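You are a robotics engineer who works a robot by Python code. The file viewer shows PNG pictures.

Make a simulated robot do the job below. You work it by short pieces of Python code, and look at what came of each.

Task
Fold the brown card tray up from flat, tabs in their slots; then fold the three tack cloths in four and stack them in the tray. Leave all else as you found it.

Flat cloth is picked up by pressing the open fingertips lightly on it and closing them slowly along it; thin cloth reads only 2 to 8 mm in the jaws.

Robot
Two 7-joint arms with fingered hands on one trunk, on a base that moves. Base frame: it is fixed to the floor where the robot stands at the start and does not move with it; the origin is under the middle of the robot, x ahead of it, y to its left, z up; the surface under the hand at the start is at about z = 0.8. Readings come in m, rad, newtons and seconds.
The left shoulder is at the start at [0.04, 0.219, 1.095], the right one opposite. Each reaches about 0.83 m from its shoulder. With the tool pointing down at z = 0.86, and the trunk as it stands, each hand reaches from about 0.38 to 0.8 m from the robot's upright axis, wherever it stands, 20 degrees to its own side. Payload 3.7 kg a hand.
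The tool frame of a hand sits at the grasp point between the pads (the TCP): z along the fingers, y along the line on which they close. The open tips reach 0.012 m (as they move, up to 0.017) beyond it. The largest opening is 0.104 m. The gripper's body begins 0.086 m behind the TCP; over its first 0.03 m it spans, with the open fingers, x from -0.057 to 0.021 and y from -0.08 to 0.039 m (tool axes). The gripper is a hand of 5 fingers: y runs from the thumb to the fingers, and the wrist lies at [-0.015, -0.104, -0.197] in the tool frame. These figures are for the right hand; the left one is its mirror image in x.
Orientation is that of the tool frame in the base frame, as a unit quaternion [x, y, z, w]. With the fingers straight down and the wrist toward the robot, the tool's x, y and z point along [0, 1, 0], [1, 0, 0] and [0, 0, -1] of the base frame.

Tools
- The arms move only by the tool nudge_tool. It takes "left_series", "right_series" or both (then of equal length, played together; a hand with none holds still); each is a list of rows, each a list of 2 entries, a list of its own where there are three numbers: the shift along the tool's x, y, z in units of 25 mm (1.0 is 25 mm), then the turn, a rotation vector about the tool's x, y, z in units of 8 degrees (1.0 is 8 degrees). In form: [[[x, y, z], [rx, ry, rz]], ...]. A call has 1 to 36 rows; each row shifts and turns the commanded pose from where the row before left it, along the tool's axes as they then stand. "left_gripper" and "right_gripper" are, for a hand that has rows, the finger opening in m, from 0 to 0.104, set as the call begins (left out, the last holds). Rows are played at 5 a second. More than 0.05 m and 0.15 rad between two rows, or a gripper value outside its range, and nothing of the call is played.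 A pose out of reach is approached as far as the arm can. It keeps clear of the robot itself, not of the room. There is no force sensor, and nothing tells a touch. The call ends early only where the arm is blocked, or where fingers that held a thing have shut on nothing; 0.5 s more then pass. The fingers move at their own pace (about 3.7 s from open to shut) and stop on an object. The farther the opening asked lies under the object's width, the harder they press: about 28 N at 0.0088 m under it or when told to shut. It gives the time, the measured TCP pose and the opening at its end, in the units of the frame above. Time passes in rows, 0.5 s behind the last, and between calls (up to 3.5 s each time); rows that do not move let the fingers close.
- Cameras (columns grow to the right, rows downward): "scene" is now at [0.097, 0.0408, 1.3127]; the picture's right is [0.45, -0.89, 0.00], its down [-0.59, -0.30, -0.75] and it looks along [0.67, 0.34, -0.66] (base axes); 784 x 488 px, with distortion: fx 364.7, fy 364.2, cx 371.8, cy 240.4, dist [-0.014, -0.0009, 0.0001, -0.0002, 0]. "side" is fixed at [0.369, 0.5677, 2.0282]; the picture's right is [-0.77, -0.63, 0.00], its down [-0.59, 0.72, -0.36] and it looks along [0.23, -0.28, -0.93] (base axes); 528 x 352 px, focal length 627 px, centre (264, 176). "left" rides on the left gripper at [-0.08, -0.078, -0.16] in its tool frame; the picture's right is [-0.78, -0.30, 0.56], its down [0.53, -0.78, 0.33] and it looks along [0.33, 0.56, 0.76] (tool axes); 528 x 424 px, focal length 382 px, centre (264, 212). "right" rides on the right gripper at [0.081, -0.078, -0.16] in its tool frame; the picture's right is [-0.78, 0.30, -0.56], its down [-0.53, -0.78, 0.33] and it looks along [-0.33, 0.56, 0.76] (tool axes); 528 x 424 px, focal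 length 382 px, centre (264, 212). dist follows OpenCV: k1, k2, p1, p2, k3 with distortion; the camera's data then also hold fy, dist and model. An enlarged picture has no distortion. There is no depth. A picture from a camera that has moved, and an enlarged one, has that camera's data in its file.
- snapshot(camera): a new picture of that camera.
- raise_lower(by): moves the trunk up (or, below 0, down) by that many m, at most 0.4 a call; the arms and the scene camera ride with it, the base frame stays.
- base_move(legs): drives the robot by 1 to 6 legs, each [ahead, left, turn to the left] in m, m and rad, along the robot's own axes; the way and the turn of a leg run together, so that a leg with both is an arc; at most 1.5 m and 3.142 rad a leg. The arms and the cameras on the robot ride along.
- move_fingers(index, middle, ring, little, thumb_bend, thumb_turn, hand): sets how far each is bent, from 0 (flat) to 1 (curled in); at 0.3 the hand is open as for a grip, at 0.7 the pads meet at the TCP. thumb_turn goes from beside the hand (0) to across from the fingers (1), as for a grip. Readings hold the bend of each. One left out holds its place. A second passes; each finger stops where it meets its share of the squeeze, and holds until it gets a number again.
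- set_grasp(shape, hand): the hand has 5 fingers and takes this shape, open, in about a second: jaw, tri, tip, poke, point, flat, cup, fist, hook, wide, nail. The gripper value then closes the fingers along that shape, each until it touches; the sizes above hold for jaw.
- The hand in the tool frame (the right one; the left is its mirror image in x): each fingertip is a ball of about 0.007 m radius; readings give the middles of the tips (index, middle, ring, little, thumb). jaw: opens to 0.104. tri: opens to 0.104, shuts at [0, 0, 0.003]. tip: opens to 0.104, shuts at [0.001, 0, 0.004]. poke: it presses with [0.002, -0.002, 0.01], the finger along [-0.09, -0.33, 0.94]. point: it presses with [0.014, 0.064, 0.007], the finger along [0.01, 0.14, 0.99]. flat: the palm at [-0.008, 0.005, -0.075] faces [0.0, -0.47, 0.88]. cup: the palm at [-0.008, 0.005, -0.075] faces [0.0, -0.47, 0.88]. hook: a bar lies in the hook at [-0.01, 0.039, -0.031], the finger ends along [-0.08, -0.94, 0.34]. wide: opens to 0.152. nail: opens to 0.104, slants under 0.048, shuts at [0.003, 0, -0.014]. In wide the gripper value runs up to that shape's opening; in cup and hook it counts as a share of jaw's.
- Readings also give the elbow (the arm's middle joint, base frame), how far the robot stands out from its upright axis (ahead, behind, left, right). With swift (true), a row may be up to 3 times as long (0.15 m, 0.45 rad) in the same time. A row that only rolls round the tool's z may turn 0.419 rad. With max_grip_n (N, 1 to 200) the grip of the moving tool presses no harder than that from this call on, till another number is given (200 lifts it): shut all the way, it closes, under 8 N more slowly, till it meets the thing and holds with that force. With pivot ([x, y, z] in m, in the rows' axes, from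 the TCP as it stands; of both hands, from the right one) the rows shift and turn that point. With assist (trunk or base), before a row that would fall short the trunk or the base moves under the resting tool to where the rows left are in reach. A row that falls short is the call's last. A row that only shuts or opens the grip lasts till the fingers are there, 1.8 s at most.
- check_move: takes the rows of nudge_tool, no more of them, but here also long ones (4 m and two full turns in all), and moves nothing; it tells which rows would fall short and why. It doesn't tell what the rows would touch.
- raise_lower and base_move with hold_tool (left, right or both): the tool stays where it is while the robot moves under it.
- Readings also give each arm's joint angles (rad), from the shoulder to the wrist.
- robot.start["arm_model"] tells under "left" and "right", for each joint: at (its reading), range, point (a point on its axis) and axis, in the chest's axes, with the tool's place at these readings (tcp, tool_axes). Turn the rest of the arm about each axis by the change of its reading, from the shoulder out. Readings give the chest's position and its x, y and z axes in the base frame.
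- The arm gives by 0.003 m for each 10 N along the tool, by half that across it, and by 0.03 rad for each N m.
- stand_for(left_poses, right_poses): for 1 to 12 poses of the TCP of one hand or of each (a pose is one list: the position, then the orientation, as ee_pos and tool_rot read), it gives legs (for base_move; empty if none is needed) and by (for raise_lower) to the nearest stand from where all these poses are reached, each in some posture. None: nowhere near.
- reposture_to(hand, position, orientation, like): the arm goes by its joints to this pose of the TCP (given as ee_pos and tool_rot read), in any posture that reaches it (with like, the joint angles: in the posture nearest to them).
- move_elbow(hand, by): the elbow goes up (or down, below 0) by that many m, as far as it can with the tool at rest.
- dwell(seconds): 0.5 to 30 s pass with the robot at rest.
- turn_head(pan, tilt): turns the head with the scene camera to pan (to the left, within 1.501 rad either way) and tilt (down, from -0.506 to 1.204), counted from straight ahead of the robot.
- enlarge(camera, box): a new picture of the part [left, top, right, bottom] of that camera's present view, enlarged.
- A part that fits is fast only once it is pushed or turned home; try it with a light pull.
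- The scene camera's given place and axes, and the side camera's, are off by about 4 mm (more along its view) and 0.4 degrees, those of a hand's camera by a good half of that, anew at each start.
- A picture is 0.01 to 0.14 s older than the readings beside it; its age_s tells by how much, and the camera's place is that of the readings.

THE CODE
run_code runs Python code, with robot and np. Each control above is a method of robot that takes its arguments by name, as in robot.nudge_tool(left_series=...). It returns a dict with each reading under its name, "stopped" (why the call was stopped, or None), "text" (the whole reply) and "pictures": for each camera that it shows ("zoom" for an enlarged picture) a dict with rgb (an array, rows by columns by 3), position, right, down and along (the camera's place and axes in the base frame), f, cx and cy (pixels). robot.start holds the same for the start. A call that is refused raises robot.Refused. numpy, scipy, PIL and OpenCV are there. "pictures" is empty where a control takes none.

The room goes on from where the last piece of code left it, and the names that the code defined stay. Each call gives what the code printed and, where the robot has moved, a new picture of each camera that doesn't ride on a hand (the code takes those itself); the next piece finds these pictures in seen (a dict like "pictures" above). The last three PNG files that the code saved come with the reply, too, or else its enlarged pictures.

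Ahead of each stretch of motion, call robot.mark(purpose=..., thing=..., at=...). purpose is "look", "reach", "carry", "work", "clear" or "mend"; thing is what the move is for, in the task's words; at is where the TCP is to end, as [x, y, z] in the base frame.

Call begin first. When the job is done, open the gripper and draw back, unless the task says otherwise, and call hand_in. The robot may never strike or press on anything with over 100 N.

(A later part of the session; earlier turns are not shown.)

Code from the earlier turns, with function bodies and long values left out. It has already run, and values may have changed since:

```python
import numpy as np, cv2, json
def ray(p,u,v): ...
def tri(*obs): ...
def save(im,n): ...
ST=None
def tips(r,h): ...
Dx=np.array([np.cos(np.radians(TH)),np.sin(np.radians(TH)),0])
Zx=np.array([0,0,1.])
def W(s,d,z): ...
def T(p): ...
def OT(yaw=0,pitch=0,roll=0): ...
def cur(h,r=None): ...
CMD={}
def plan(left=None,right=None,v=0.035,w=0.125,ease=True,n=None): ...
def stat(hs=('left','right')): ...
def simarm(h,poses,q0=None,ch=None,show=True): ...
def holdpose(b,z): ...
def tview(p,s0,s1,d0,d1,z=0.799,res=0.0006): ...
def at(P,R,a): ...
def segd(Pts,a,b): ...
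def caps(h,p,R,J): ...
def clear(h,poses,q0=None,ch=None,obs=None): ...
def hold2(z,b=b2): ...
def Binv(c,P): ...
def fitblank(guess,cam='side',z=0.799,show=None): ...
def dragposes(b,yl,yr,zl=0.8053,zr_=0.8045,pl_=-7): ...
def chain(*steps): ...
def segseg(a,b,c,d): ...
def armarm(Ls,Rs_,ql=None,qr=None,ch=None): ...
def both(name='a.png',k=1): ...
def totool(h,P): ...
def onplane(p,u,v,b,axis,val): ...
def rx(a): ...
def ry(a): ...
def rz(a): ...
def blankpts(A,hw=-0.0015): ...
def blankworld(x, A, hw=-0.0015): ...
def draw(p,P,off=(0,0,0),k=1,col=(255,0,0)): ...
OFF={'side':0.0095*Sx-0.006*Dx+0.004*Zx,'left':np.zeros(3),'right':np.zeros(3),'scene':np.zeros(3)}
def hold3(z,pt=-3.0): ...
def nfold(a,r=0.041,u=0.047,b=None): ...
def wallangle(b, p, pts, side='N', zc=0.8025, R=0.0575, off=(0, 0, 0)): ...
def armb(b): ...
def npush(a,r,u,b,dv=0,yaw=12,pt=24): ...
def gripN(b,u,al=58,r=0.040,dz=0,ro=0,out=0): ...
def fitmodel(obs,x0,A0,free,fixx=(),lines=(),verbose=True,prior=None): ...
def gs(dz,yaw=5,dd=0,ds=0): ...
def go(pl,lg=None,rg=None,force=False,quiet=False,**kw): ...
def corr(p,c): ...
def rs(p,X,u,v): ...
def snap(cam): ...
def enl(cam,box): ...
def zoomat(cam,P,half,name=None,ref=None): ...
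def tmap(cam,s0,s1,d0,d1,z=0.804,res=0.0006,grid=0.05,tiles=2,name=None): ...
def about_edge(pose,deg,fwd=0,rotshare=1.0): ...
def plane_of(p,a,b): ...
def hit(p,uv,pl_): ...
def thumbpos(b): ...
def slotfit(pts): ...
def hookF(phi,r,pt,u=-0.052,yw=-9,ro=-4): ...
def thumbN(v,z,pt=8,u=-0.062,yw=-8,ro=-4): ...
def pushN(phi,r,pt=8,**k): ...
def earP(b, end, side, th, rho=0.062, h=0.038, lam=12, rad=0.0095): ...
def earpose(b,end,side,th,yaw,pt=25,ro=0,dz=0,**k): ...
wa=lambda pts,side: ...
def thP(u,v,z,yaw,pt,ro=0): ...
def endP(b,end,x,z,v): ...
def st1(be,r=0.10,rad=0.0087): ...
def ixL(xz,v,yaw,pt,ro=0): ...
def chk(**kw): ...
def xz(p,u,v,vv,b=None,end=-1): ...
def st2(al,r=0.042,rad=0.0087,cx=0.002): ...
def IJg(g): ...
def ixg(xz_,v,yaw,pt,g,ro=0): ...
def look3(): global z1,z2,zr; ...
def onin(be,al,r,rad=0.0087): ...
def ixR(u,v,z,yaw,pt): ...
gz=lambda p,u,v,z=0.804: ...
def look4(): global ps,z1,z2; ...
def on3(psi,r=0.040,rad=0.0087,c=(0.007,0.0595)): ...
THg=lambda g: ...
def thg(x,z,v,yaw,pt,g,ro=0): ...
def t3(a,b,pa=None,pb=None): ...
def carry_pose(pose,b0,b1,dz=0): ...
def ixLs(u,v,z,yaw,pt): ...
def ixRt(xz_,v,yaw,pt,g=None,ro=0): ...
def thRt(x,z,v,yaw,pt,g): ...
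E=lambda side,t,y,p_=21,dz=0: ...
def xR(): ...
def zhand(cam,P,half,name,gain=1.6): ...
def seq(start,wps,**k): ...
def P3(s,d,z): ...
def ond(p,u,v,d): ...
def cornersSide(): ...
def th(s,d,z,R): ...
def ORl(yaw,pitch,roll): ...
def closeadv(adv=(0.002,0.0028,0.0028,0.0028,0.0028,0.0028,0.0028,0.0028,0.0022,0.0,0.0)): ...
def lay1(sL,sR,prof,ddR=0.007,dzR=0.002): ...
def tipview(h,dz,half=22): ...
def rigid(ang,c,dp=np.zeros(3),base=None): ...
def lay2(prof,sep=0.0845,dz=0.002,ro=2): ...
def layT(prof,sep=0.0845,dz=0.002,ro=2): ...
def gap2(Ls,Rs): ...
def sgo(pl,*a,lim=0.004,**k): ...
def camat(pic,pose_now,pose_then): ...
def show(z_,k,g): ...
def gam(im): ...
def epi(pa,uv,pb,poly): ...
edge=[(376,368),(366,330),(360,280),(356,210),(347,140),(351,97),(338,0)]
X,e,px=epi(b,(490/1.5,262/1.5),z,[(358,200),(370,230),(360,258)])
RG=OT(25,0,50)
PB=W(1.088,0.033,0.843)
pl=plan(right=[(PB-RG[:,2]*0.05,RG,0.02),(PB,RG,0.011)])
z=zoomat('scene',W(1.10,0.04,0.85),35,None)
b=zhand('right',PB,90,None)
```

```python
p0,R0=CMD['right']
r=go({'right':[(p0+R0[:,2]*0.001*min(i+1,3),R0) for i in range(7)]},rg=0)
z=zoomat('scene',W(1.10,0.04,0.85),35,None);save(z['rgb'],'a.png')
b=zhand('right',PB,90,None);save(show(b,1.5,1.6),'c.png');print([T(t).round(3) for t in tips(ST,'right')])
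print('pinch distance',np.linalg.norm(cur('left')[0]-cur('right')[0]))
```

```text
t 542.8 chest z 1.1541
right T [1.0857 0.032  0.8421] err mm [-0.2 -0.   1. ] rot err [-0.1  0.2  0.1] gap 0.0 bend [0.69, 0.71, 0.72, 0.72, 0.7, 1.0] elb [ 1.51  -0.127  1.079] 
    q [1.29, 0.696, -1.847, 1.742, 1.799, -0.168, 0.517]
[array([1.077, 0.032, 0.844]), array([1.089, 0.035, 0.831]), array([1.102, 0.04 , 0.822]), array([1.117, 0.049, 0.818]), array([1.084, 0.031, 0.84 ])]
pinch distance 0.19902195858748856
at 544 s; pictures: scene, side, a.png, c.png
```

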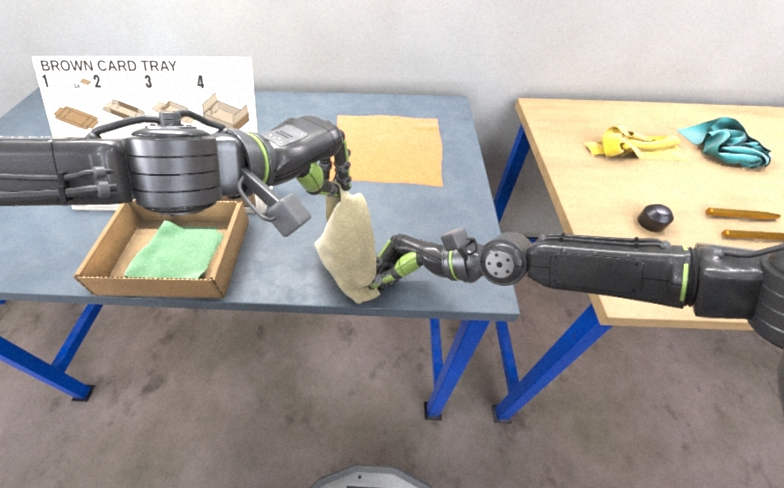

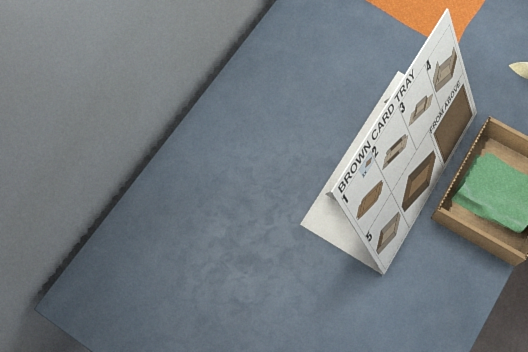

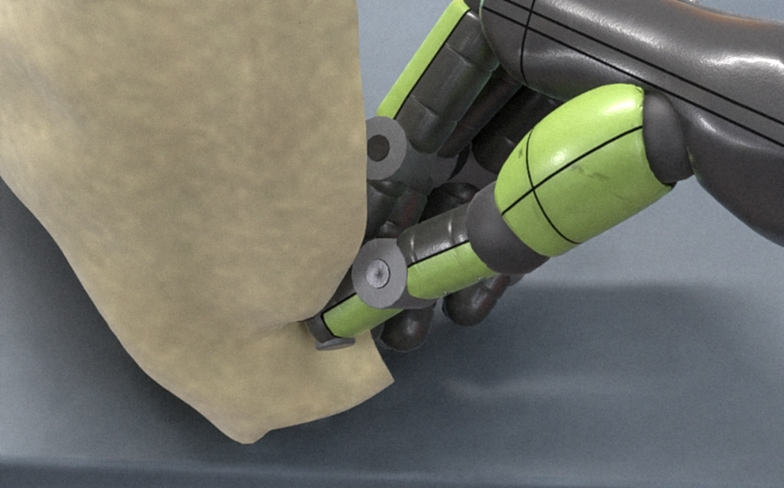

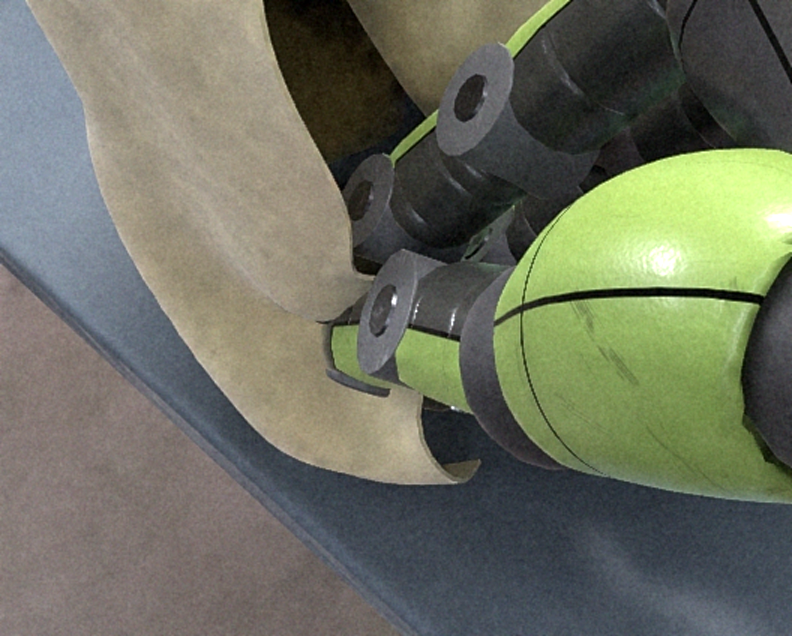

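```python
pl=plan(left=[(W(1.035,0.052,1.04),OT(-30,22,0)),(W(1.02,0.048,1.05),OT(-22,17,0)),(W(1.0,0.042,1.06),OT(-14,12,0)),(W(0.992,0.04,1.075),OT(-10,8,0))],
        right=[(W(1.12,0.032,0.875),OT(24,0,42)),(W(1.175,0.034,0.94),OT(20,2,28)),(W(1.205,0.038,1.03),OT(14,5,12)),(W(1.208,0.04,1.115),OT(10,8,0))],v=0.024)
print([round(float(np.linalg.norm(a[0]-b_[0])),3) for a,b_ in zip(pl['left'],pl['right'])]);clear('left',pl['left'])
robot.mark(purpose='mend',thing='yellow tack cloth',at=[float(x) for x in pl['right'][-1][0]])
r=sgo(pl)
z=zoomat('scene',W(1.10,0.05,0.96),110,None);save(z['rgb'],'a.png');both('b.png')
```

```text
[0.198, 0.19, 0.184, 0.182, 0.183, 0.185, 0.187, 0.19, 0.194, 0.199, 0.203, 0.208, 0.213, 0.218, 0.22]
left board clearance {'upper': 0.47, 'fore': 0.409, 'wrist': 0.37, 'palm': 0.312, 'fing': 0.268, 'cam': 0.436} lowest elbow 1.21 max err 0.0001 limit margin 0.20
hand gap 0.049 (start 0.122)
t 547.3 chest z 1.1534
left T [0.9927 0.0391 1.0758] err mm [ 0.7 -0.9  0.8] rot err [-0.   0.  -0.1] gap 0.0 bend [0.7, 0.71, 0.72, 0.72, 0.69, 1.0] elb [ 0.67  -0.156  1.266] 
    q [2.077, 0.796, -1.738, 2.232, 1.203, -1.292, 1.363]
right T [1.2063 0.0393 1.1163] err mm [-1.7 -0.7  1.3] rot err [-0.1 -0.  -0. ] gap 0.0 bend [0.66, 0.71, 0.72, 0.72, 0.7, 1.0] elb [ 1.524 -0.177  1.302] 
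    q [2.238, 0.756, -1.791, 2.157, 1.353, -1.244, 1.299]
at 548 s; pictures: scene, side, a.png, b.png
```

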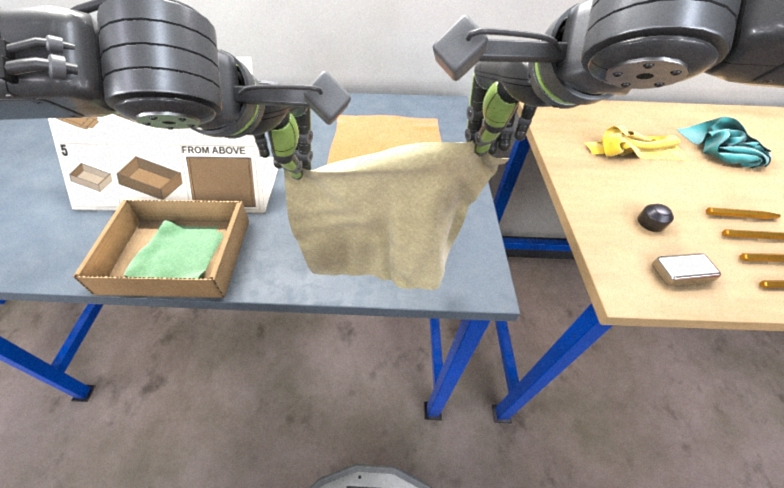

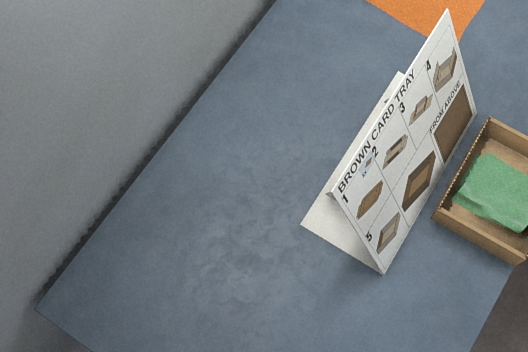

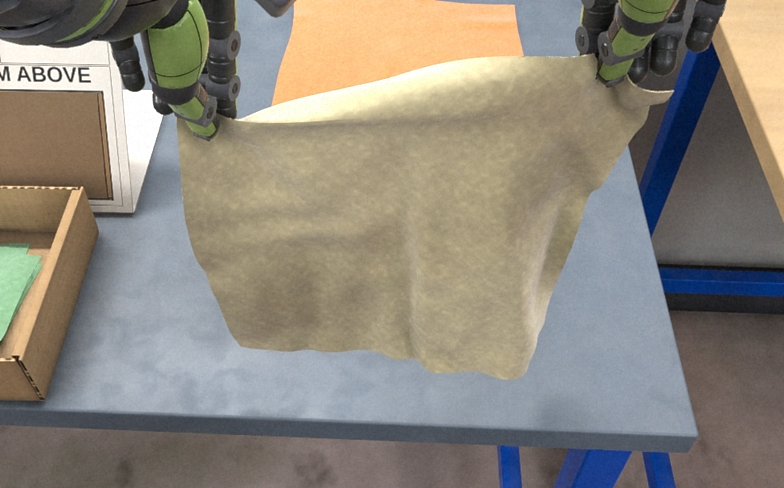

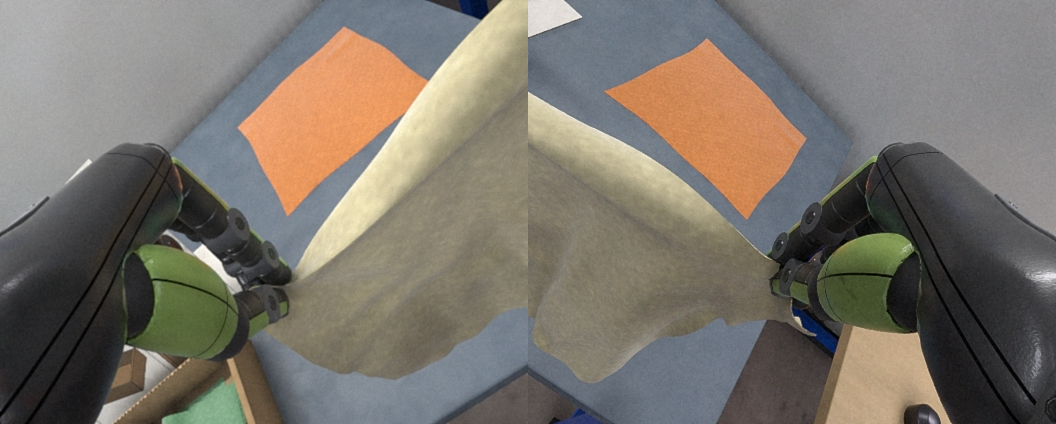

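```python
for nm,uv in dict(bl=(240,346),bm=(415,360),br=(520,379),r1=(545,310),l1=(200,265)).items():
    print(nm,[ond(z,*uv,d_).round(3) for d_ in (0.03,0.06,0.09)])
a=zhand('left',W(1.03,0.05,0.88),100,None);b=zhand('right',W(1.19,0.06,0.88),110,None);save(np.hstack([show(a,1,1.6),show(b,1,1.6)]),'b.png')
z=zoomat('scene',W(1.10,0.06,0.87),70,None);save(z['rgb'],'a.png')
```

```text
bl [array([0.987, 0.03 , 0.863]), array([0.977, 0.06 , 0.82 ]), array([0.968, 0.09 , 0.777])]
bm [array([1.12 , 0.03 , 0.852]), array([1.123, 0.06 , 0.808]), array([1.125, 0.09 , 0.764])]
br [array([1.204, 0.03 , 0.831]), array([1.213, 0.06 , 0.785]), array([1.223, 0.09 , 0.738])]
r1 [array([1.208, 0.03 , 0.92 ]), array([1.218, 0.06 , 0.881]), array([1.228, 0.09 , 0.843])]
l1 [array([0.971, 0.03 , 0.957]), array([0.96 , 0.06 , 0.922]), array([0.949, 0.09 , 0.886])]
at 549 s; pictures: b.png, a.png
```

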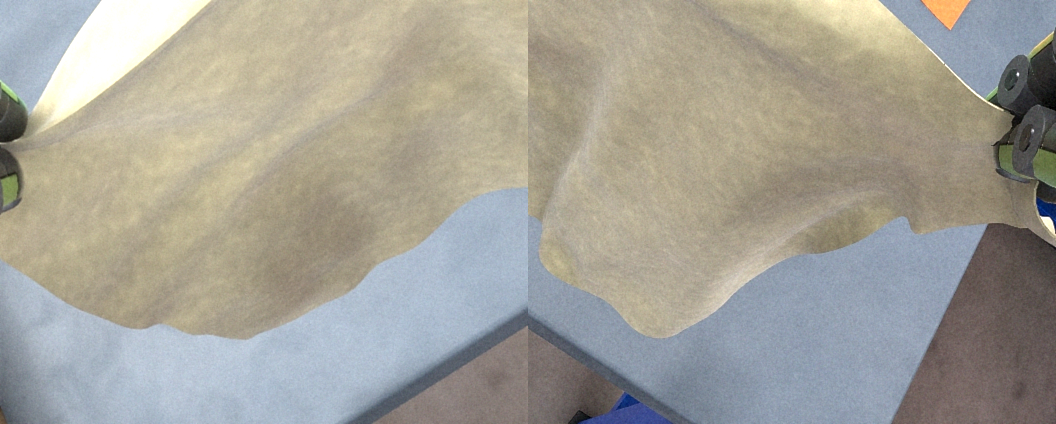

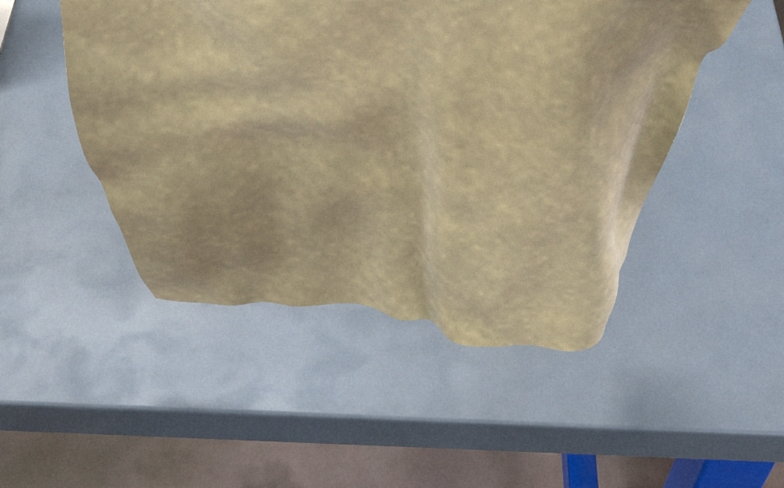

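```python
pl=plan(left=[(W(0.99,0.04,1.10),OT(-10,8,0))],right=[(W(1.216,0.04,1.10),OT(-18,8,0))],w=0.11)
r=sgo(pl)
z=zoomat('scene',W(1.10,0.05,0.96),110,None);save(z['rgb'],'a.png');both('b.png')
```

```text
hand gap 0.020 (start 0.049)
t 550.9 chest z 1.1537
left T [0.9913 0.039  1.1001] err mm [ 1.3 -1.   0.1] rot err [-0.2  0.  -0.1] gap 0.0 bend [0.7, 0.71, 0.72, 0.72, 0.69, 1.0] elb [ 0.669 -0.163  1.278] 
    q [2.133, 0.794, -1.719, 2.199, 1.281, -1.3, 1.319]
right T [1.2131 0.0394 1.1016] err mm [-2.9 -0.6  1.6] rot err [ 0.  -0.3 -0. ] gap 0.0 bend [0.66, 0.72, 0.72, 0.72, 0.7, 1.0] elb [ 1.471 -0.152  1.329] 
    q [2.264, 0.555, -1.852, 2.126, 1.349, -1.548, 1.826]
at 552 s; pictures: scene, side, a.png, b.png
```

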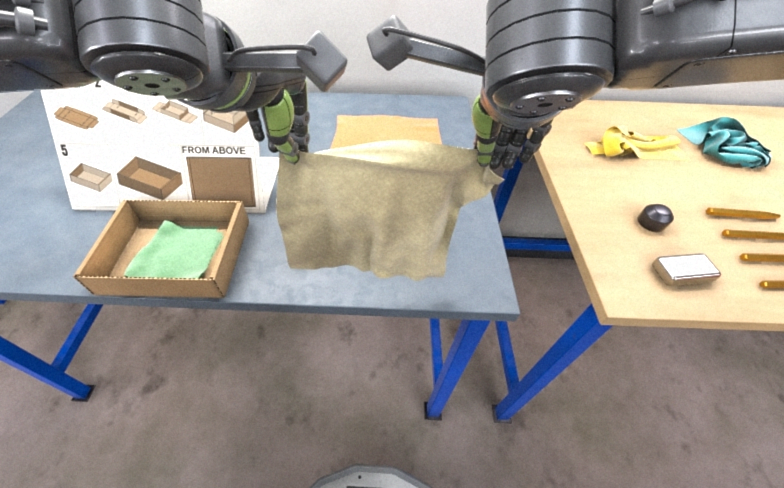

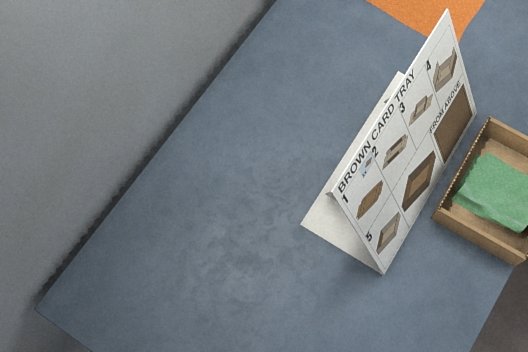

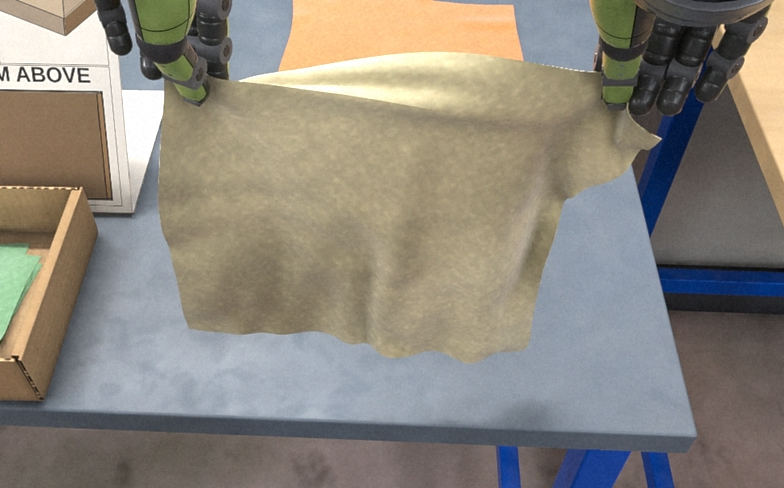

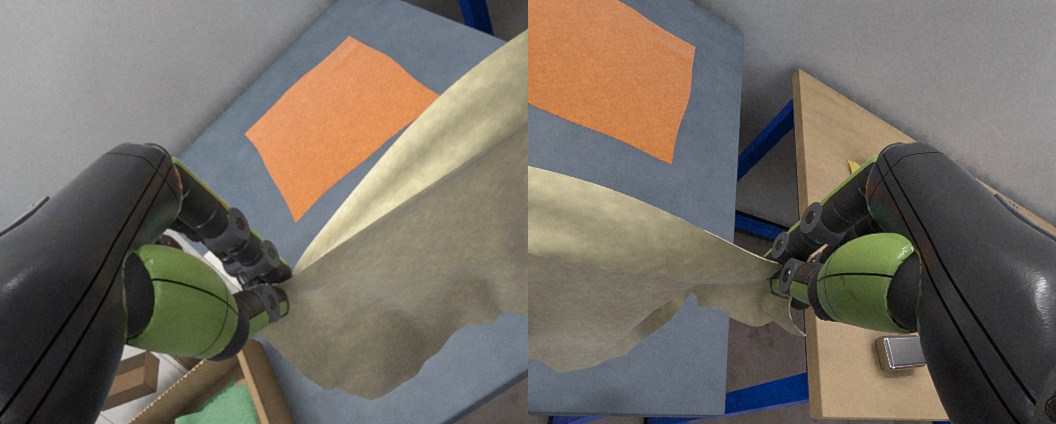

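```python
def pairAB(sR_,d,z,dd,dz,yR,p,v,L=0.2185):
    ds=np.sqrt(L**2-dd**2-dz**2)
    return (W(sR_-ds,d-dd,z-dz),OT(-10,p),v),(W(sR_,d,z),OT(yR,p),v)
wp=[pairAB(1.245,0.022,1.075,0,0,-18,8,0.016),pairAB(1.243,0.035,1.042,0,0.003,-16,6,0.014),pairAB(1.212,0.09,1.022,0.008,0.015,-10,3,0.018),pairAB(1.203,0.165,0.985,0.024,0.025,-2,0,0.02),
    pairAB(1.203,0.235,0.925,0.035,0.025,5,0,0.02),pairAB(1.203,0.278,0.865,0.043,0.014,7,0,0.018),pairAB(1.203,0.297,0.826,0.047,0.001,7,0,0.012)]
pl=plan(left=[w[0] for w in wp],right=[w[1] for w in wp]);print(len(pl['left']),max(np.linalg.norm(a[0]-b_[0]) for a,b_ in zip(pl['left'],pl['right'])));clear('left',pl['left'])
robot.mark(purpose='mend',thing='yellow tack cloth',at=[float(x) for x in pl['right'][-1][0]])
r=sgo(pl)
a=tmap('scene',0.9,1.3,-0.03,0.37,z=0.803,res=0.0005,name='a.png');both('b.png')
```

```text
27 0.22587781284976863
left board clearance {'upper': 0.347, 'fore': 0.16, 'wrist': 0.126, 'palm': 0.092, 'fing': 0.095, 'cam': 0.192} lowest elbow 1.13 max err 0.0000 limit margin 0.26
hand gap 0.018 (start 0.021)
t 557.5 chest z 1.1516
left T [0.9903 0.2504 0.8255] err mm [0.7 0.4 0.5] rot err [-0.2 -0.2 -0. ] gap 0.0 bend [0.69, 0.71, 0.72, 0.72, 0.69, 1.0] elb [ 0.782 -0.065  1.129] 
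    q [1.518, 0.384, -1.937, 1.157, 1.138, -0.709, 0.925]
right T [1.2011 0.2973 0.8268] err mm [-1.9  0.3  0.8] rot err [-0.   0.2 -0.1] gap 0.0 bend [0.66, 0.72, 0.72, 0.72, 0.7, 1.0] elb [ 1.357 -0.056  1.115] 
    q [1.473, 0.175, -1.92, 0.745, 1.379, -0.691, 0.661]
at 558 s; pictures: scene, side, a.png, b.png
```

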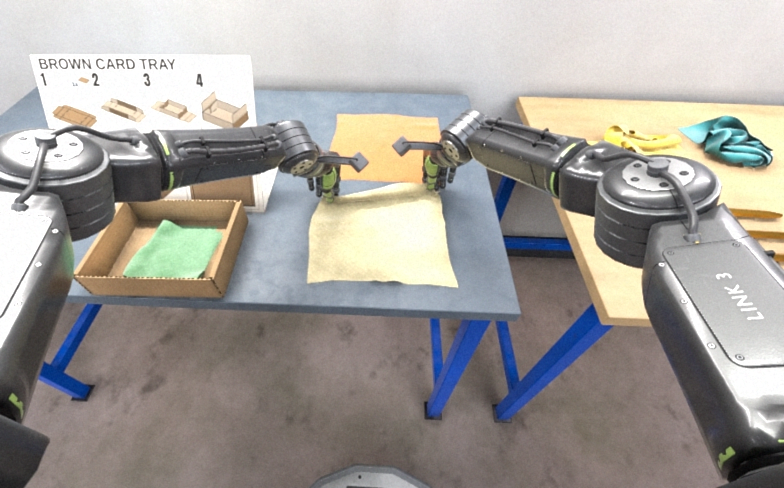

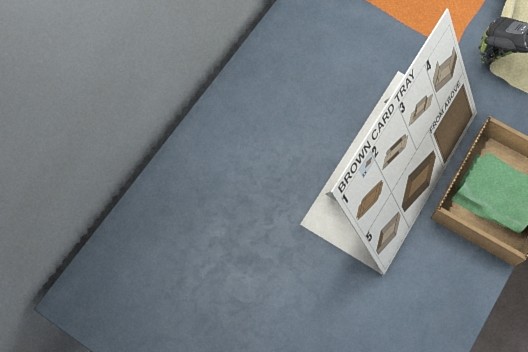

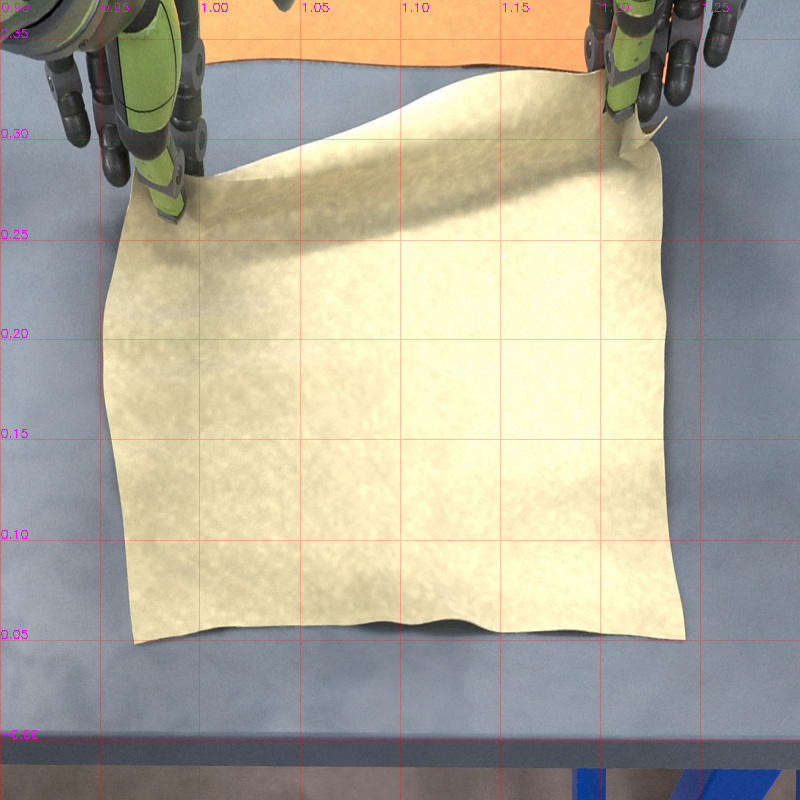

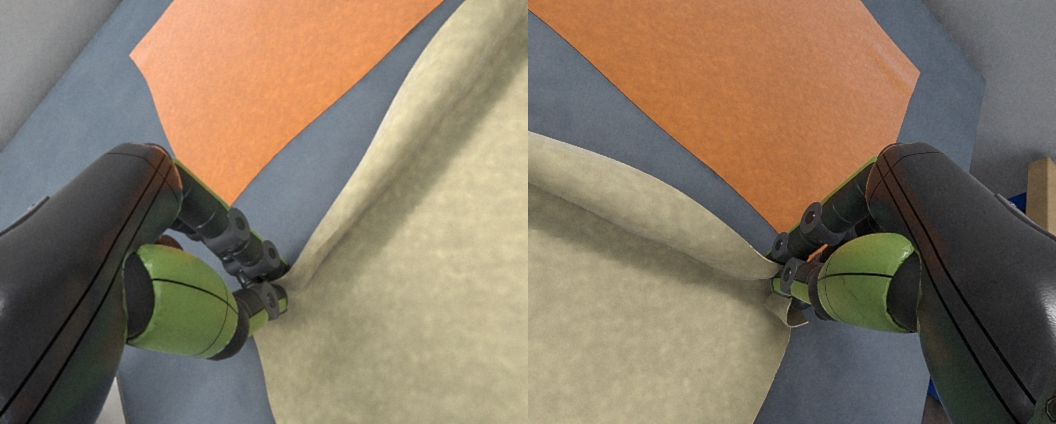

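```python
pL,RL_=CMD['left'];pR,RR_=CMD['right']
pl=chain(dict(wait=4),dict(left=[(pL+Dx*0.018+Zx*0.006,RL_),(pL+Dx*0.03+Zx*0.03,OT(-7,0.6))],right=[(pR+Dx*0.008+Zx*0.008,RR_),(pR+Dx*0.01+Zx*0.03,OT(7,0.9))],v=0.008))
r=sgo(pl,lg=0.045,rg=0.045)
a=tmap('scene',0.9,1.3,-0.03,0.37,z=0.803,res=0.0005,name='a.png');both('b.png')
z2=zoomat('side',W(0.98,0.29,0.81),35,None);save(show(z2,1.3,1.2),'c.png')
```

```text
hand gap 0.026 (start 0.042)
t 561.7 chest z 1.1538
left T [0.9902 0.2796 0.8554] err mm [ 0.6 -0.4  0.4] rot err [-0.1 -0.1  0.1] gap 0.0461 bend [0.53, 0.53, 0.53, 0.53, 0.51, 1.0] elb [ 0.801 -0.059  1.138] 
    q [1.538, 0.321, -1.894, 1.014, 1.225, -0.752, 0.841]
right T [1.2031 0.3069 0.857 ] err mm [ 0.1 -0.1  1. ] rot err [-0.1  0.2 -0.1] gap 0.0454 bend [0.53, 0.53, 0.53, 0.53, 0.53, 1.0] elb [ 1.357 -0.055  1.131] 
    q [1.518, 0.175, -1.92, 0.738, 1.419, -0.712, 0.628]
at 562 s; pictures: scene, side, a.png, b.png, c.png
```

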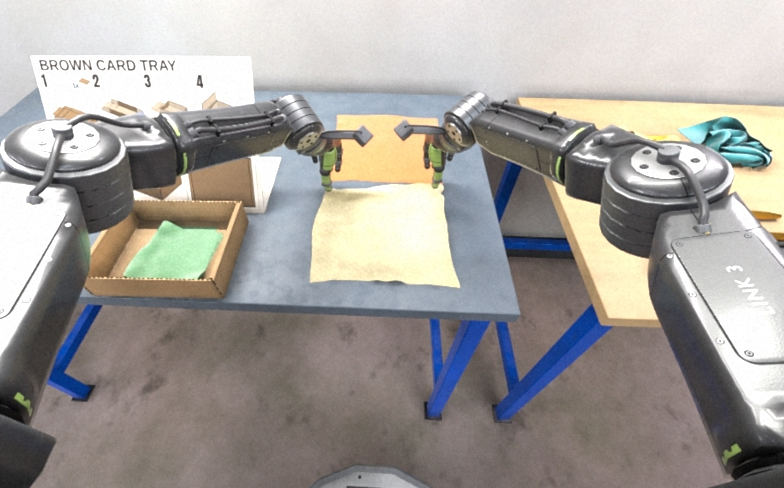

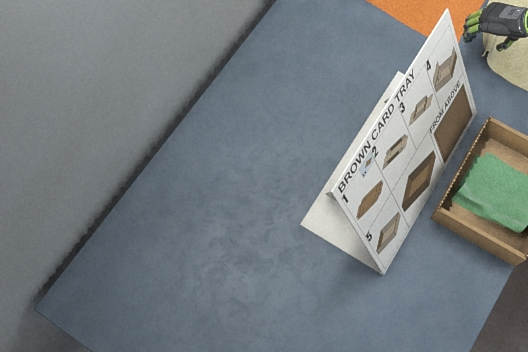

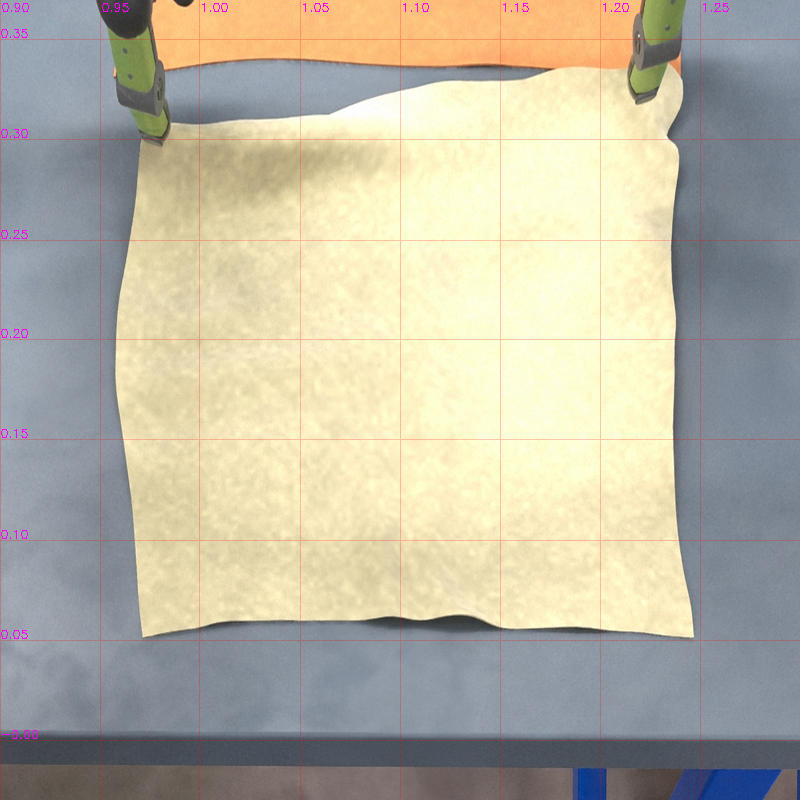

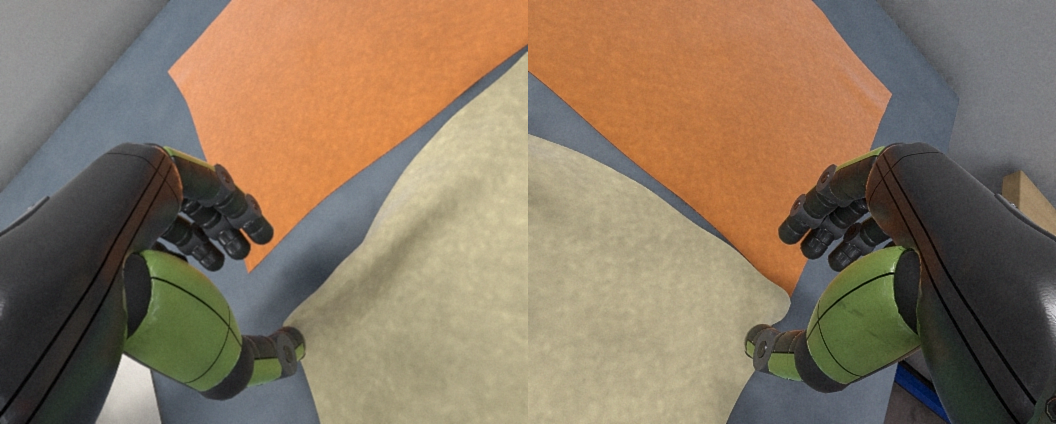

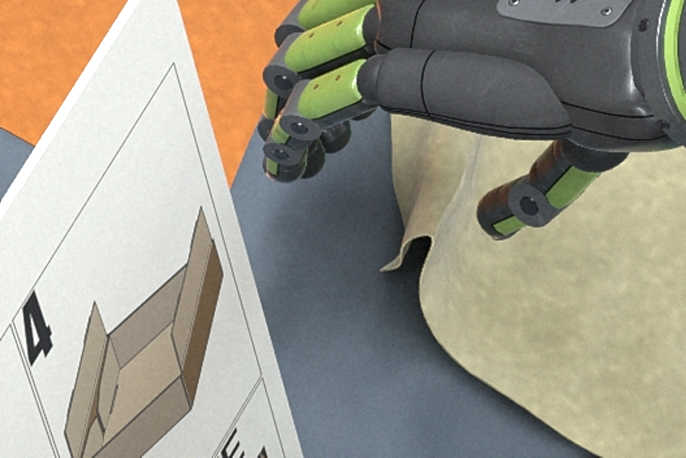

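```python
GL=np.array([0.987,0.1975]);GR=np.array([1.205,0.2055])
RL=OT(-7,0.6);RR=OT(7,0.9)
pl=plan(left=[(W(0.988,0.225,0.857),RL,0.02),(W(*GL,0.835),RL,0.015),(W(*GL,0.8085),RL,0.009)],right=[(W(1.204,0.24,0.857),RR,0.022),(W(*GR,0.836),RR,0.016),(W(*GR,0.8103),RR,0.009)])
robot.mark(purpose='reach',thing='yellow tack cloth',at=[float(x) for x in W(*GR,0.81)])
r=sgo(pl,lg=0.038,rg=0.038)
for h in ('left','right'): print(np.array([T(x) for x in tips(ST,h)]).round(4))
a=tmap('scene',0.9,1.3,-0.03,0.37,z=0.803,res=0.0005,name='a.png')
```

```text
hand gap 0.025 (start 0.026)
t 564.1 chest z 1.1541
left T [0.9881 0.1967 0.8111] err mm [ 1.1 -0.8  2.6] rot err [-0.2 -0.1  0.1] gap 0.0384 bend [0.55, 0.55, 0.55, 0.55, 0.55, 1.0] elb [ 0.751 -0.077  1.13 ] 
    q [1.511, 0.485, -1.965, 1.438, 0.878, -0.803, 1.26]
right T [1.2045 0.205  0.8136] err mm [-0.5 -0.5  3.3] rot err [-0.1 -0.1 -0.1] gap 0.0395 bend [0.56, 0.55, 0.55, 0.56, 0.54, 1.0] elb [ 1.431 -0.073  1.144] 
    q [1.566, 0.408, -2.056, 1.377, 0.941, -0.744, 1.276]
[[0.9983 0.222  0.8076]
 [0.9805 0.2237 0.8074]
 [0.964  0.2268 0.8119]
 [0.9485 0.2299 0.8237]
 [0.9847 0.1704 0.8081]]
[[1.195  0.231  0.809 ]
 [1.2126 0.2317 0.8102]
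 [1.2296 0.2361 0.8136]
 [1.2428 0.2374 0.8256]
 [1.2084 0.1789 0.8113]]
at 564 s; pictures: scene, side, a.png
```

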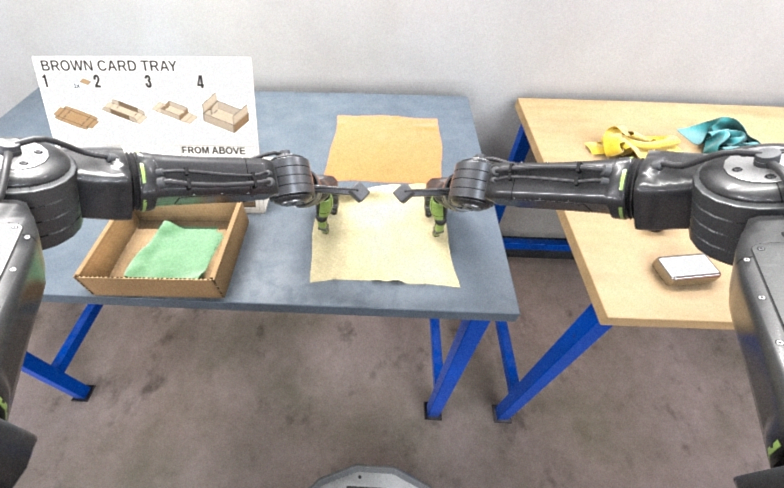

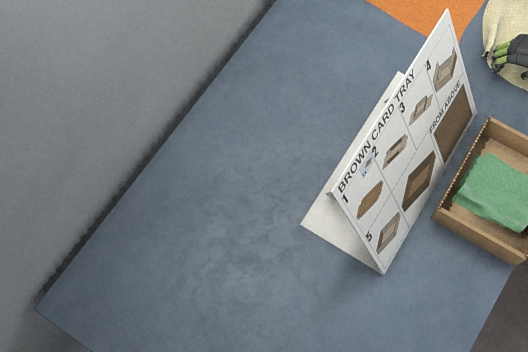

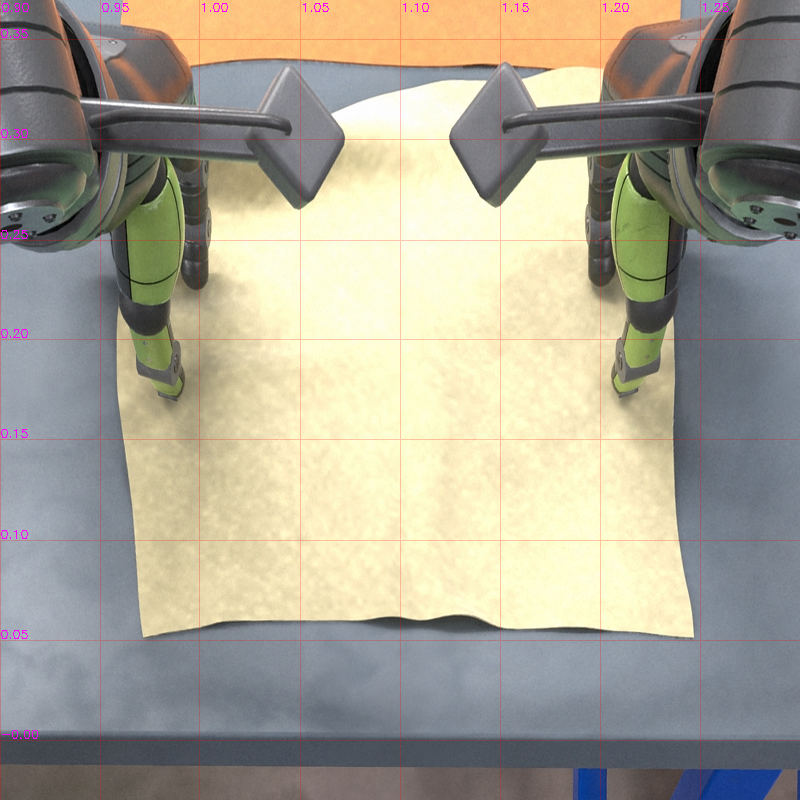

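```python
stat()
```

```text
t 564.1 chest z 1.1541
left T [0.9881 0.1967 0.8111] err mm [ 1.1 -0.8  2.6] rot err [-0.2 -0.1  0.1] gap 0.0384 bend [0.55, 0.55, 0.55, 0.55, 0.55, 1.0] elb [ 0.751 -0.077  1.13 ] 
    q [1.511, 0.485, -1.965, 1.438, 0.878, -0.803, 1.26]
right T [1.2045 0.205  0.8136] err mm [-0.5 -0.5  3.3] rot err [-0.1 -0.1 -0.1] gap 0.0395 bend [0.56, 0.55, 0.55, 0.56, 0.54, 1.0] elb [ 1.431 -0.073  1.144] 
    q [1.566, 0.408, -2.056, 1.377, 0.941, -0.744, 1.276]
at 564 s; pictures: none, as the robot has not moved
```

```python
tmap('side',0.88,1.34,0.0,0.68,res=0.0008,name='a.png')
tmap('scene',0.88,1.34,0.0,0.45,res=0.0007,name='b.png')
P=both('c.png')
```

```text
at 564 s; pictures: a.png, b.png, c.png
```

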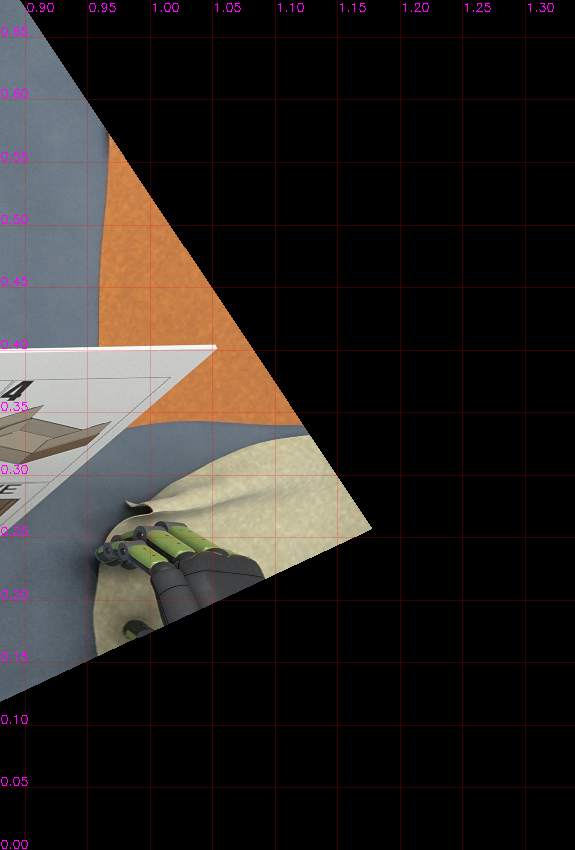

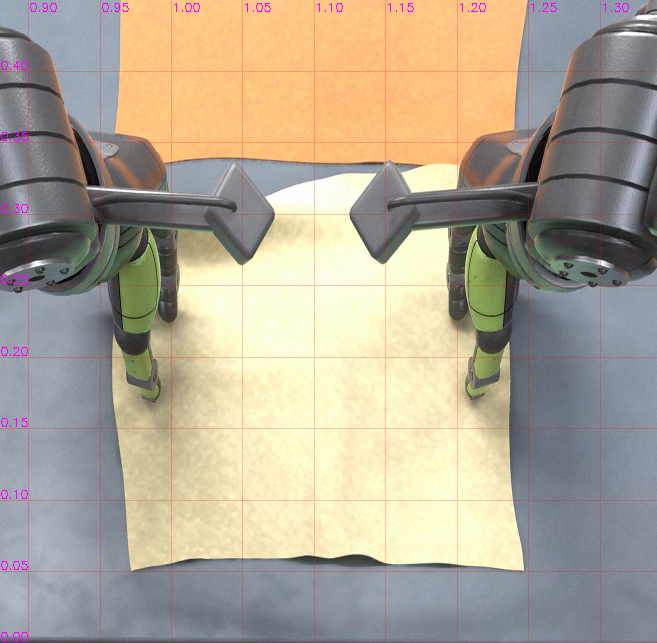

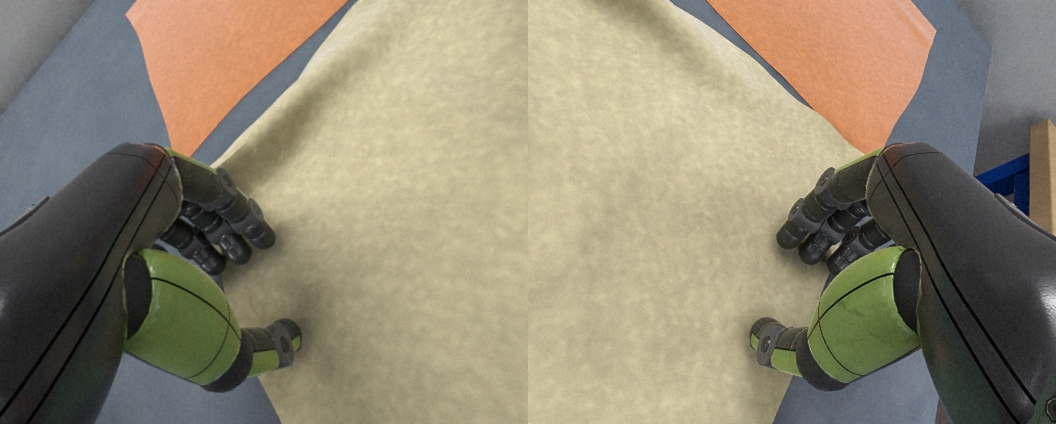

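```python
robot.mark(purpose='work',thing='yellow tack cloth',at=[float(x) for x in CMD['right'][0]+Dx*0.02])
r=go(closeadv((0.002,)+(0.0028,)*6+(0.0015,0,0)),lg=0,rg=0)
tmap('scene',0.88,1.34,0.0,0.45,res=0.0007,name='b.png')
P=both('c.png')
```

```text
t 566.6 chest z 1.1539
left T [0.9894 0.218  0.8119] err mm [2.4 0.2 3.4] rot err [-0.2 -0.3  0.1] gap 0.0 bend [0.7, 0.71, 0.72, 0.72, 0.7, 1.0] elb [ 0.765 -0.071  1.131] 
    q [1.518, 0.438, -1.983, 1.332, 0.948, -0.752, 1.197]
right T [1.2037 0.2253 0.8138] err mm [-1.3 -0.5  3.5] rot err [-0.1 -0.1 -0.2] gap 0.0 bend [0.7, 0.71, 0.72, 0.72, 0.7, 1.0] elb [ 1.417 -0.068  1.142] 
    q [1.564, 0.363, -2.066, 1.269, 1.018, -0.7, 1.201]
at 567 s; pictures: scene, side, b.png, c.png
```

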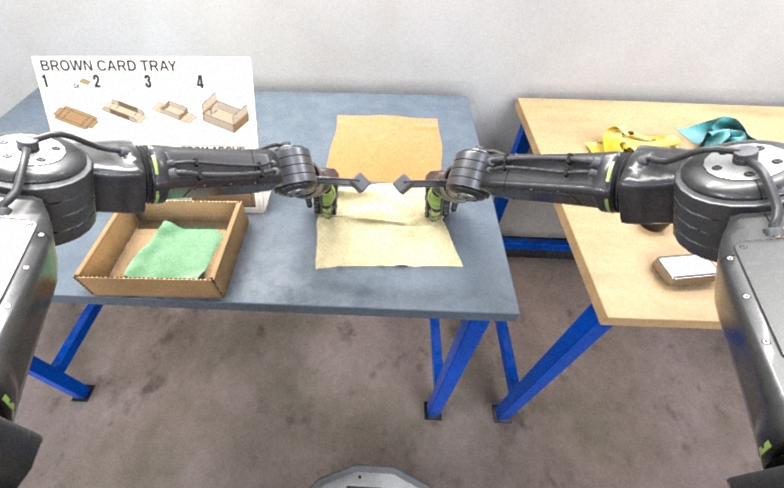

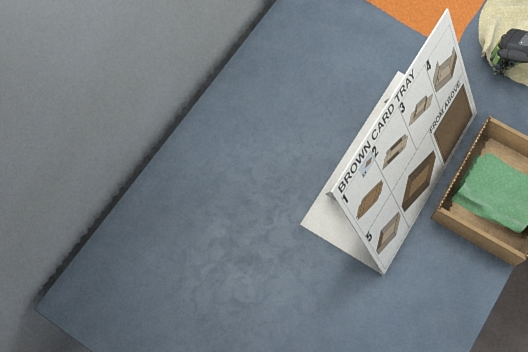

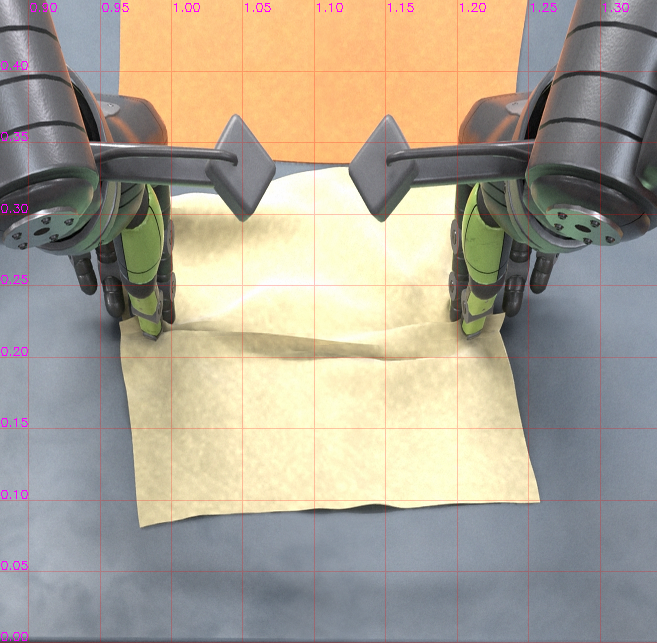

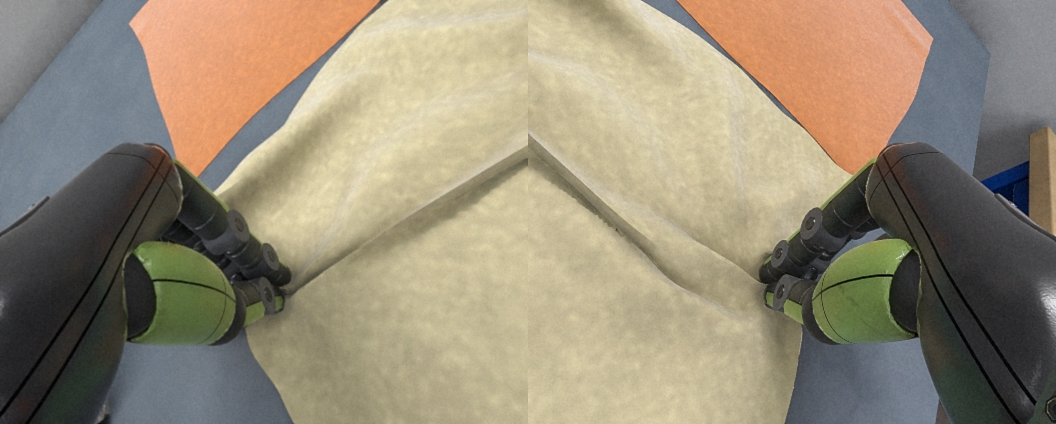

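```python
a=zhand('left',cur('left')[0],45,None);b=zhand('right',cur('right')[0],45,None)
save(np.hstack([show(a,1,1.3),show(b,1,1.3)]),'a.png')
za=zoomat('scene',cur('left')[0],30,None);zb=zoomat('scene',cur('right')[0],30,None)
save(np.hstack([gam(za['rgb']),gam(zb['rgb'])]),'b.png')
tmap('side',0.88,1.2,0.1,0.45,res=0.0005,name='c.png')
```

```text
at 567 s; pictures: a.png, b.png, c.png
```

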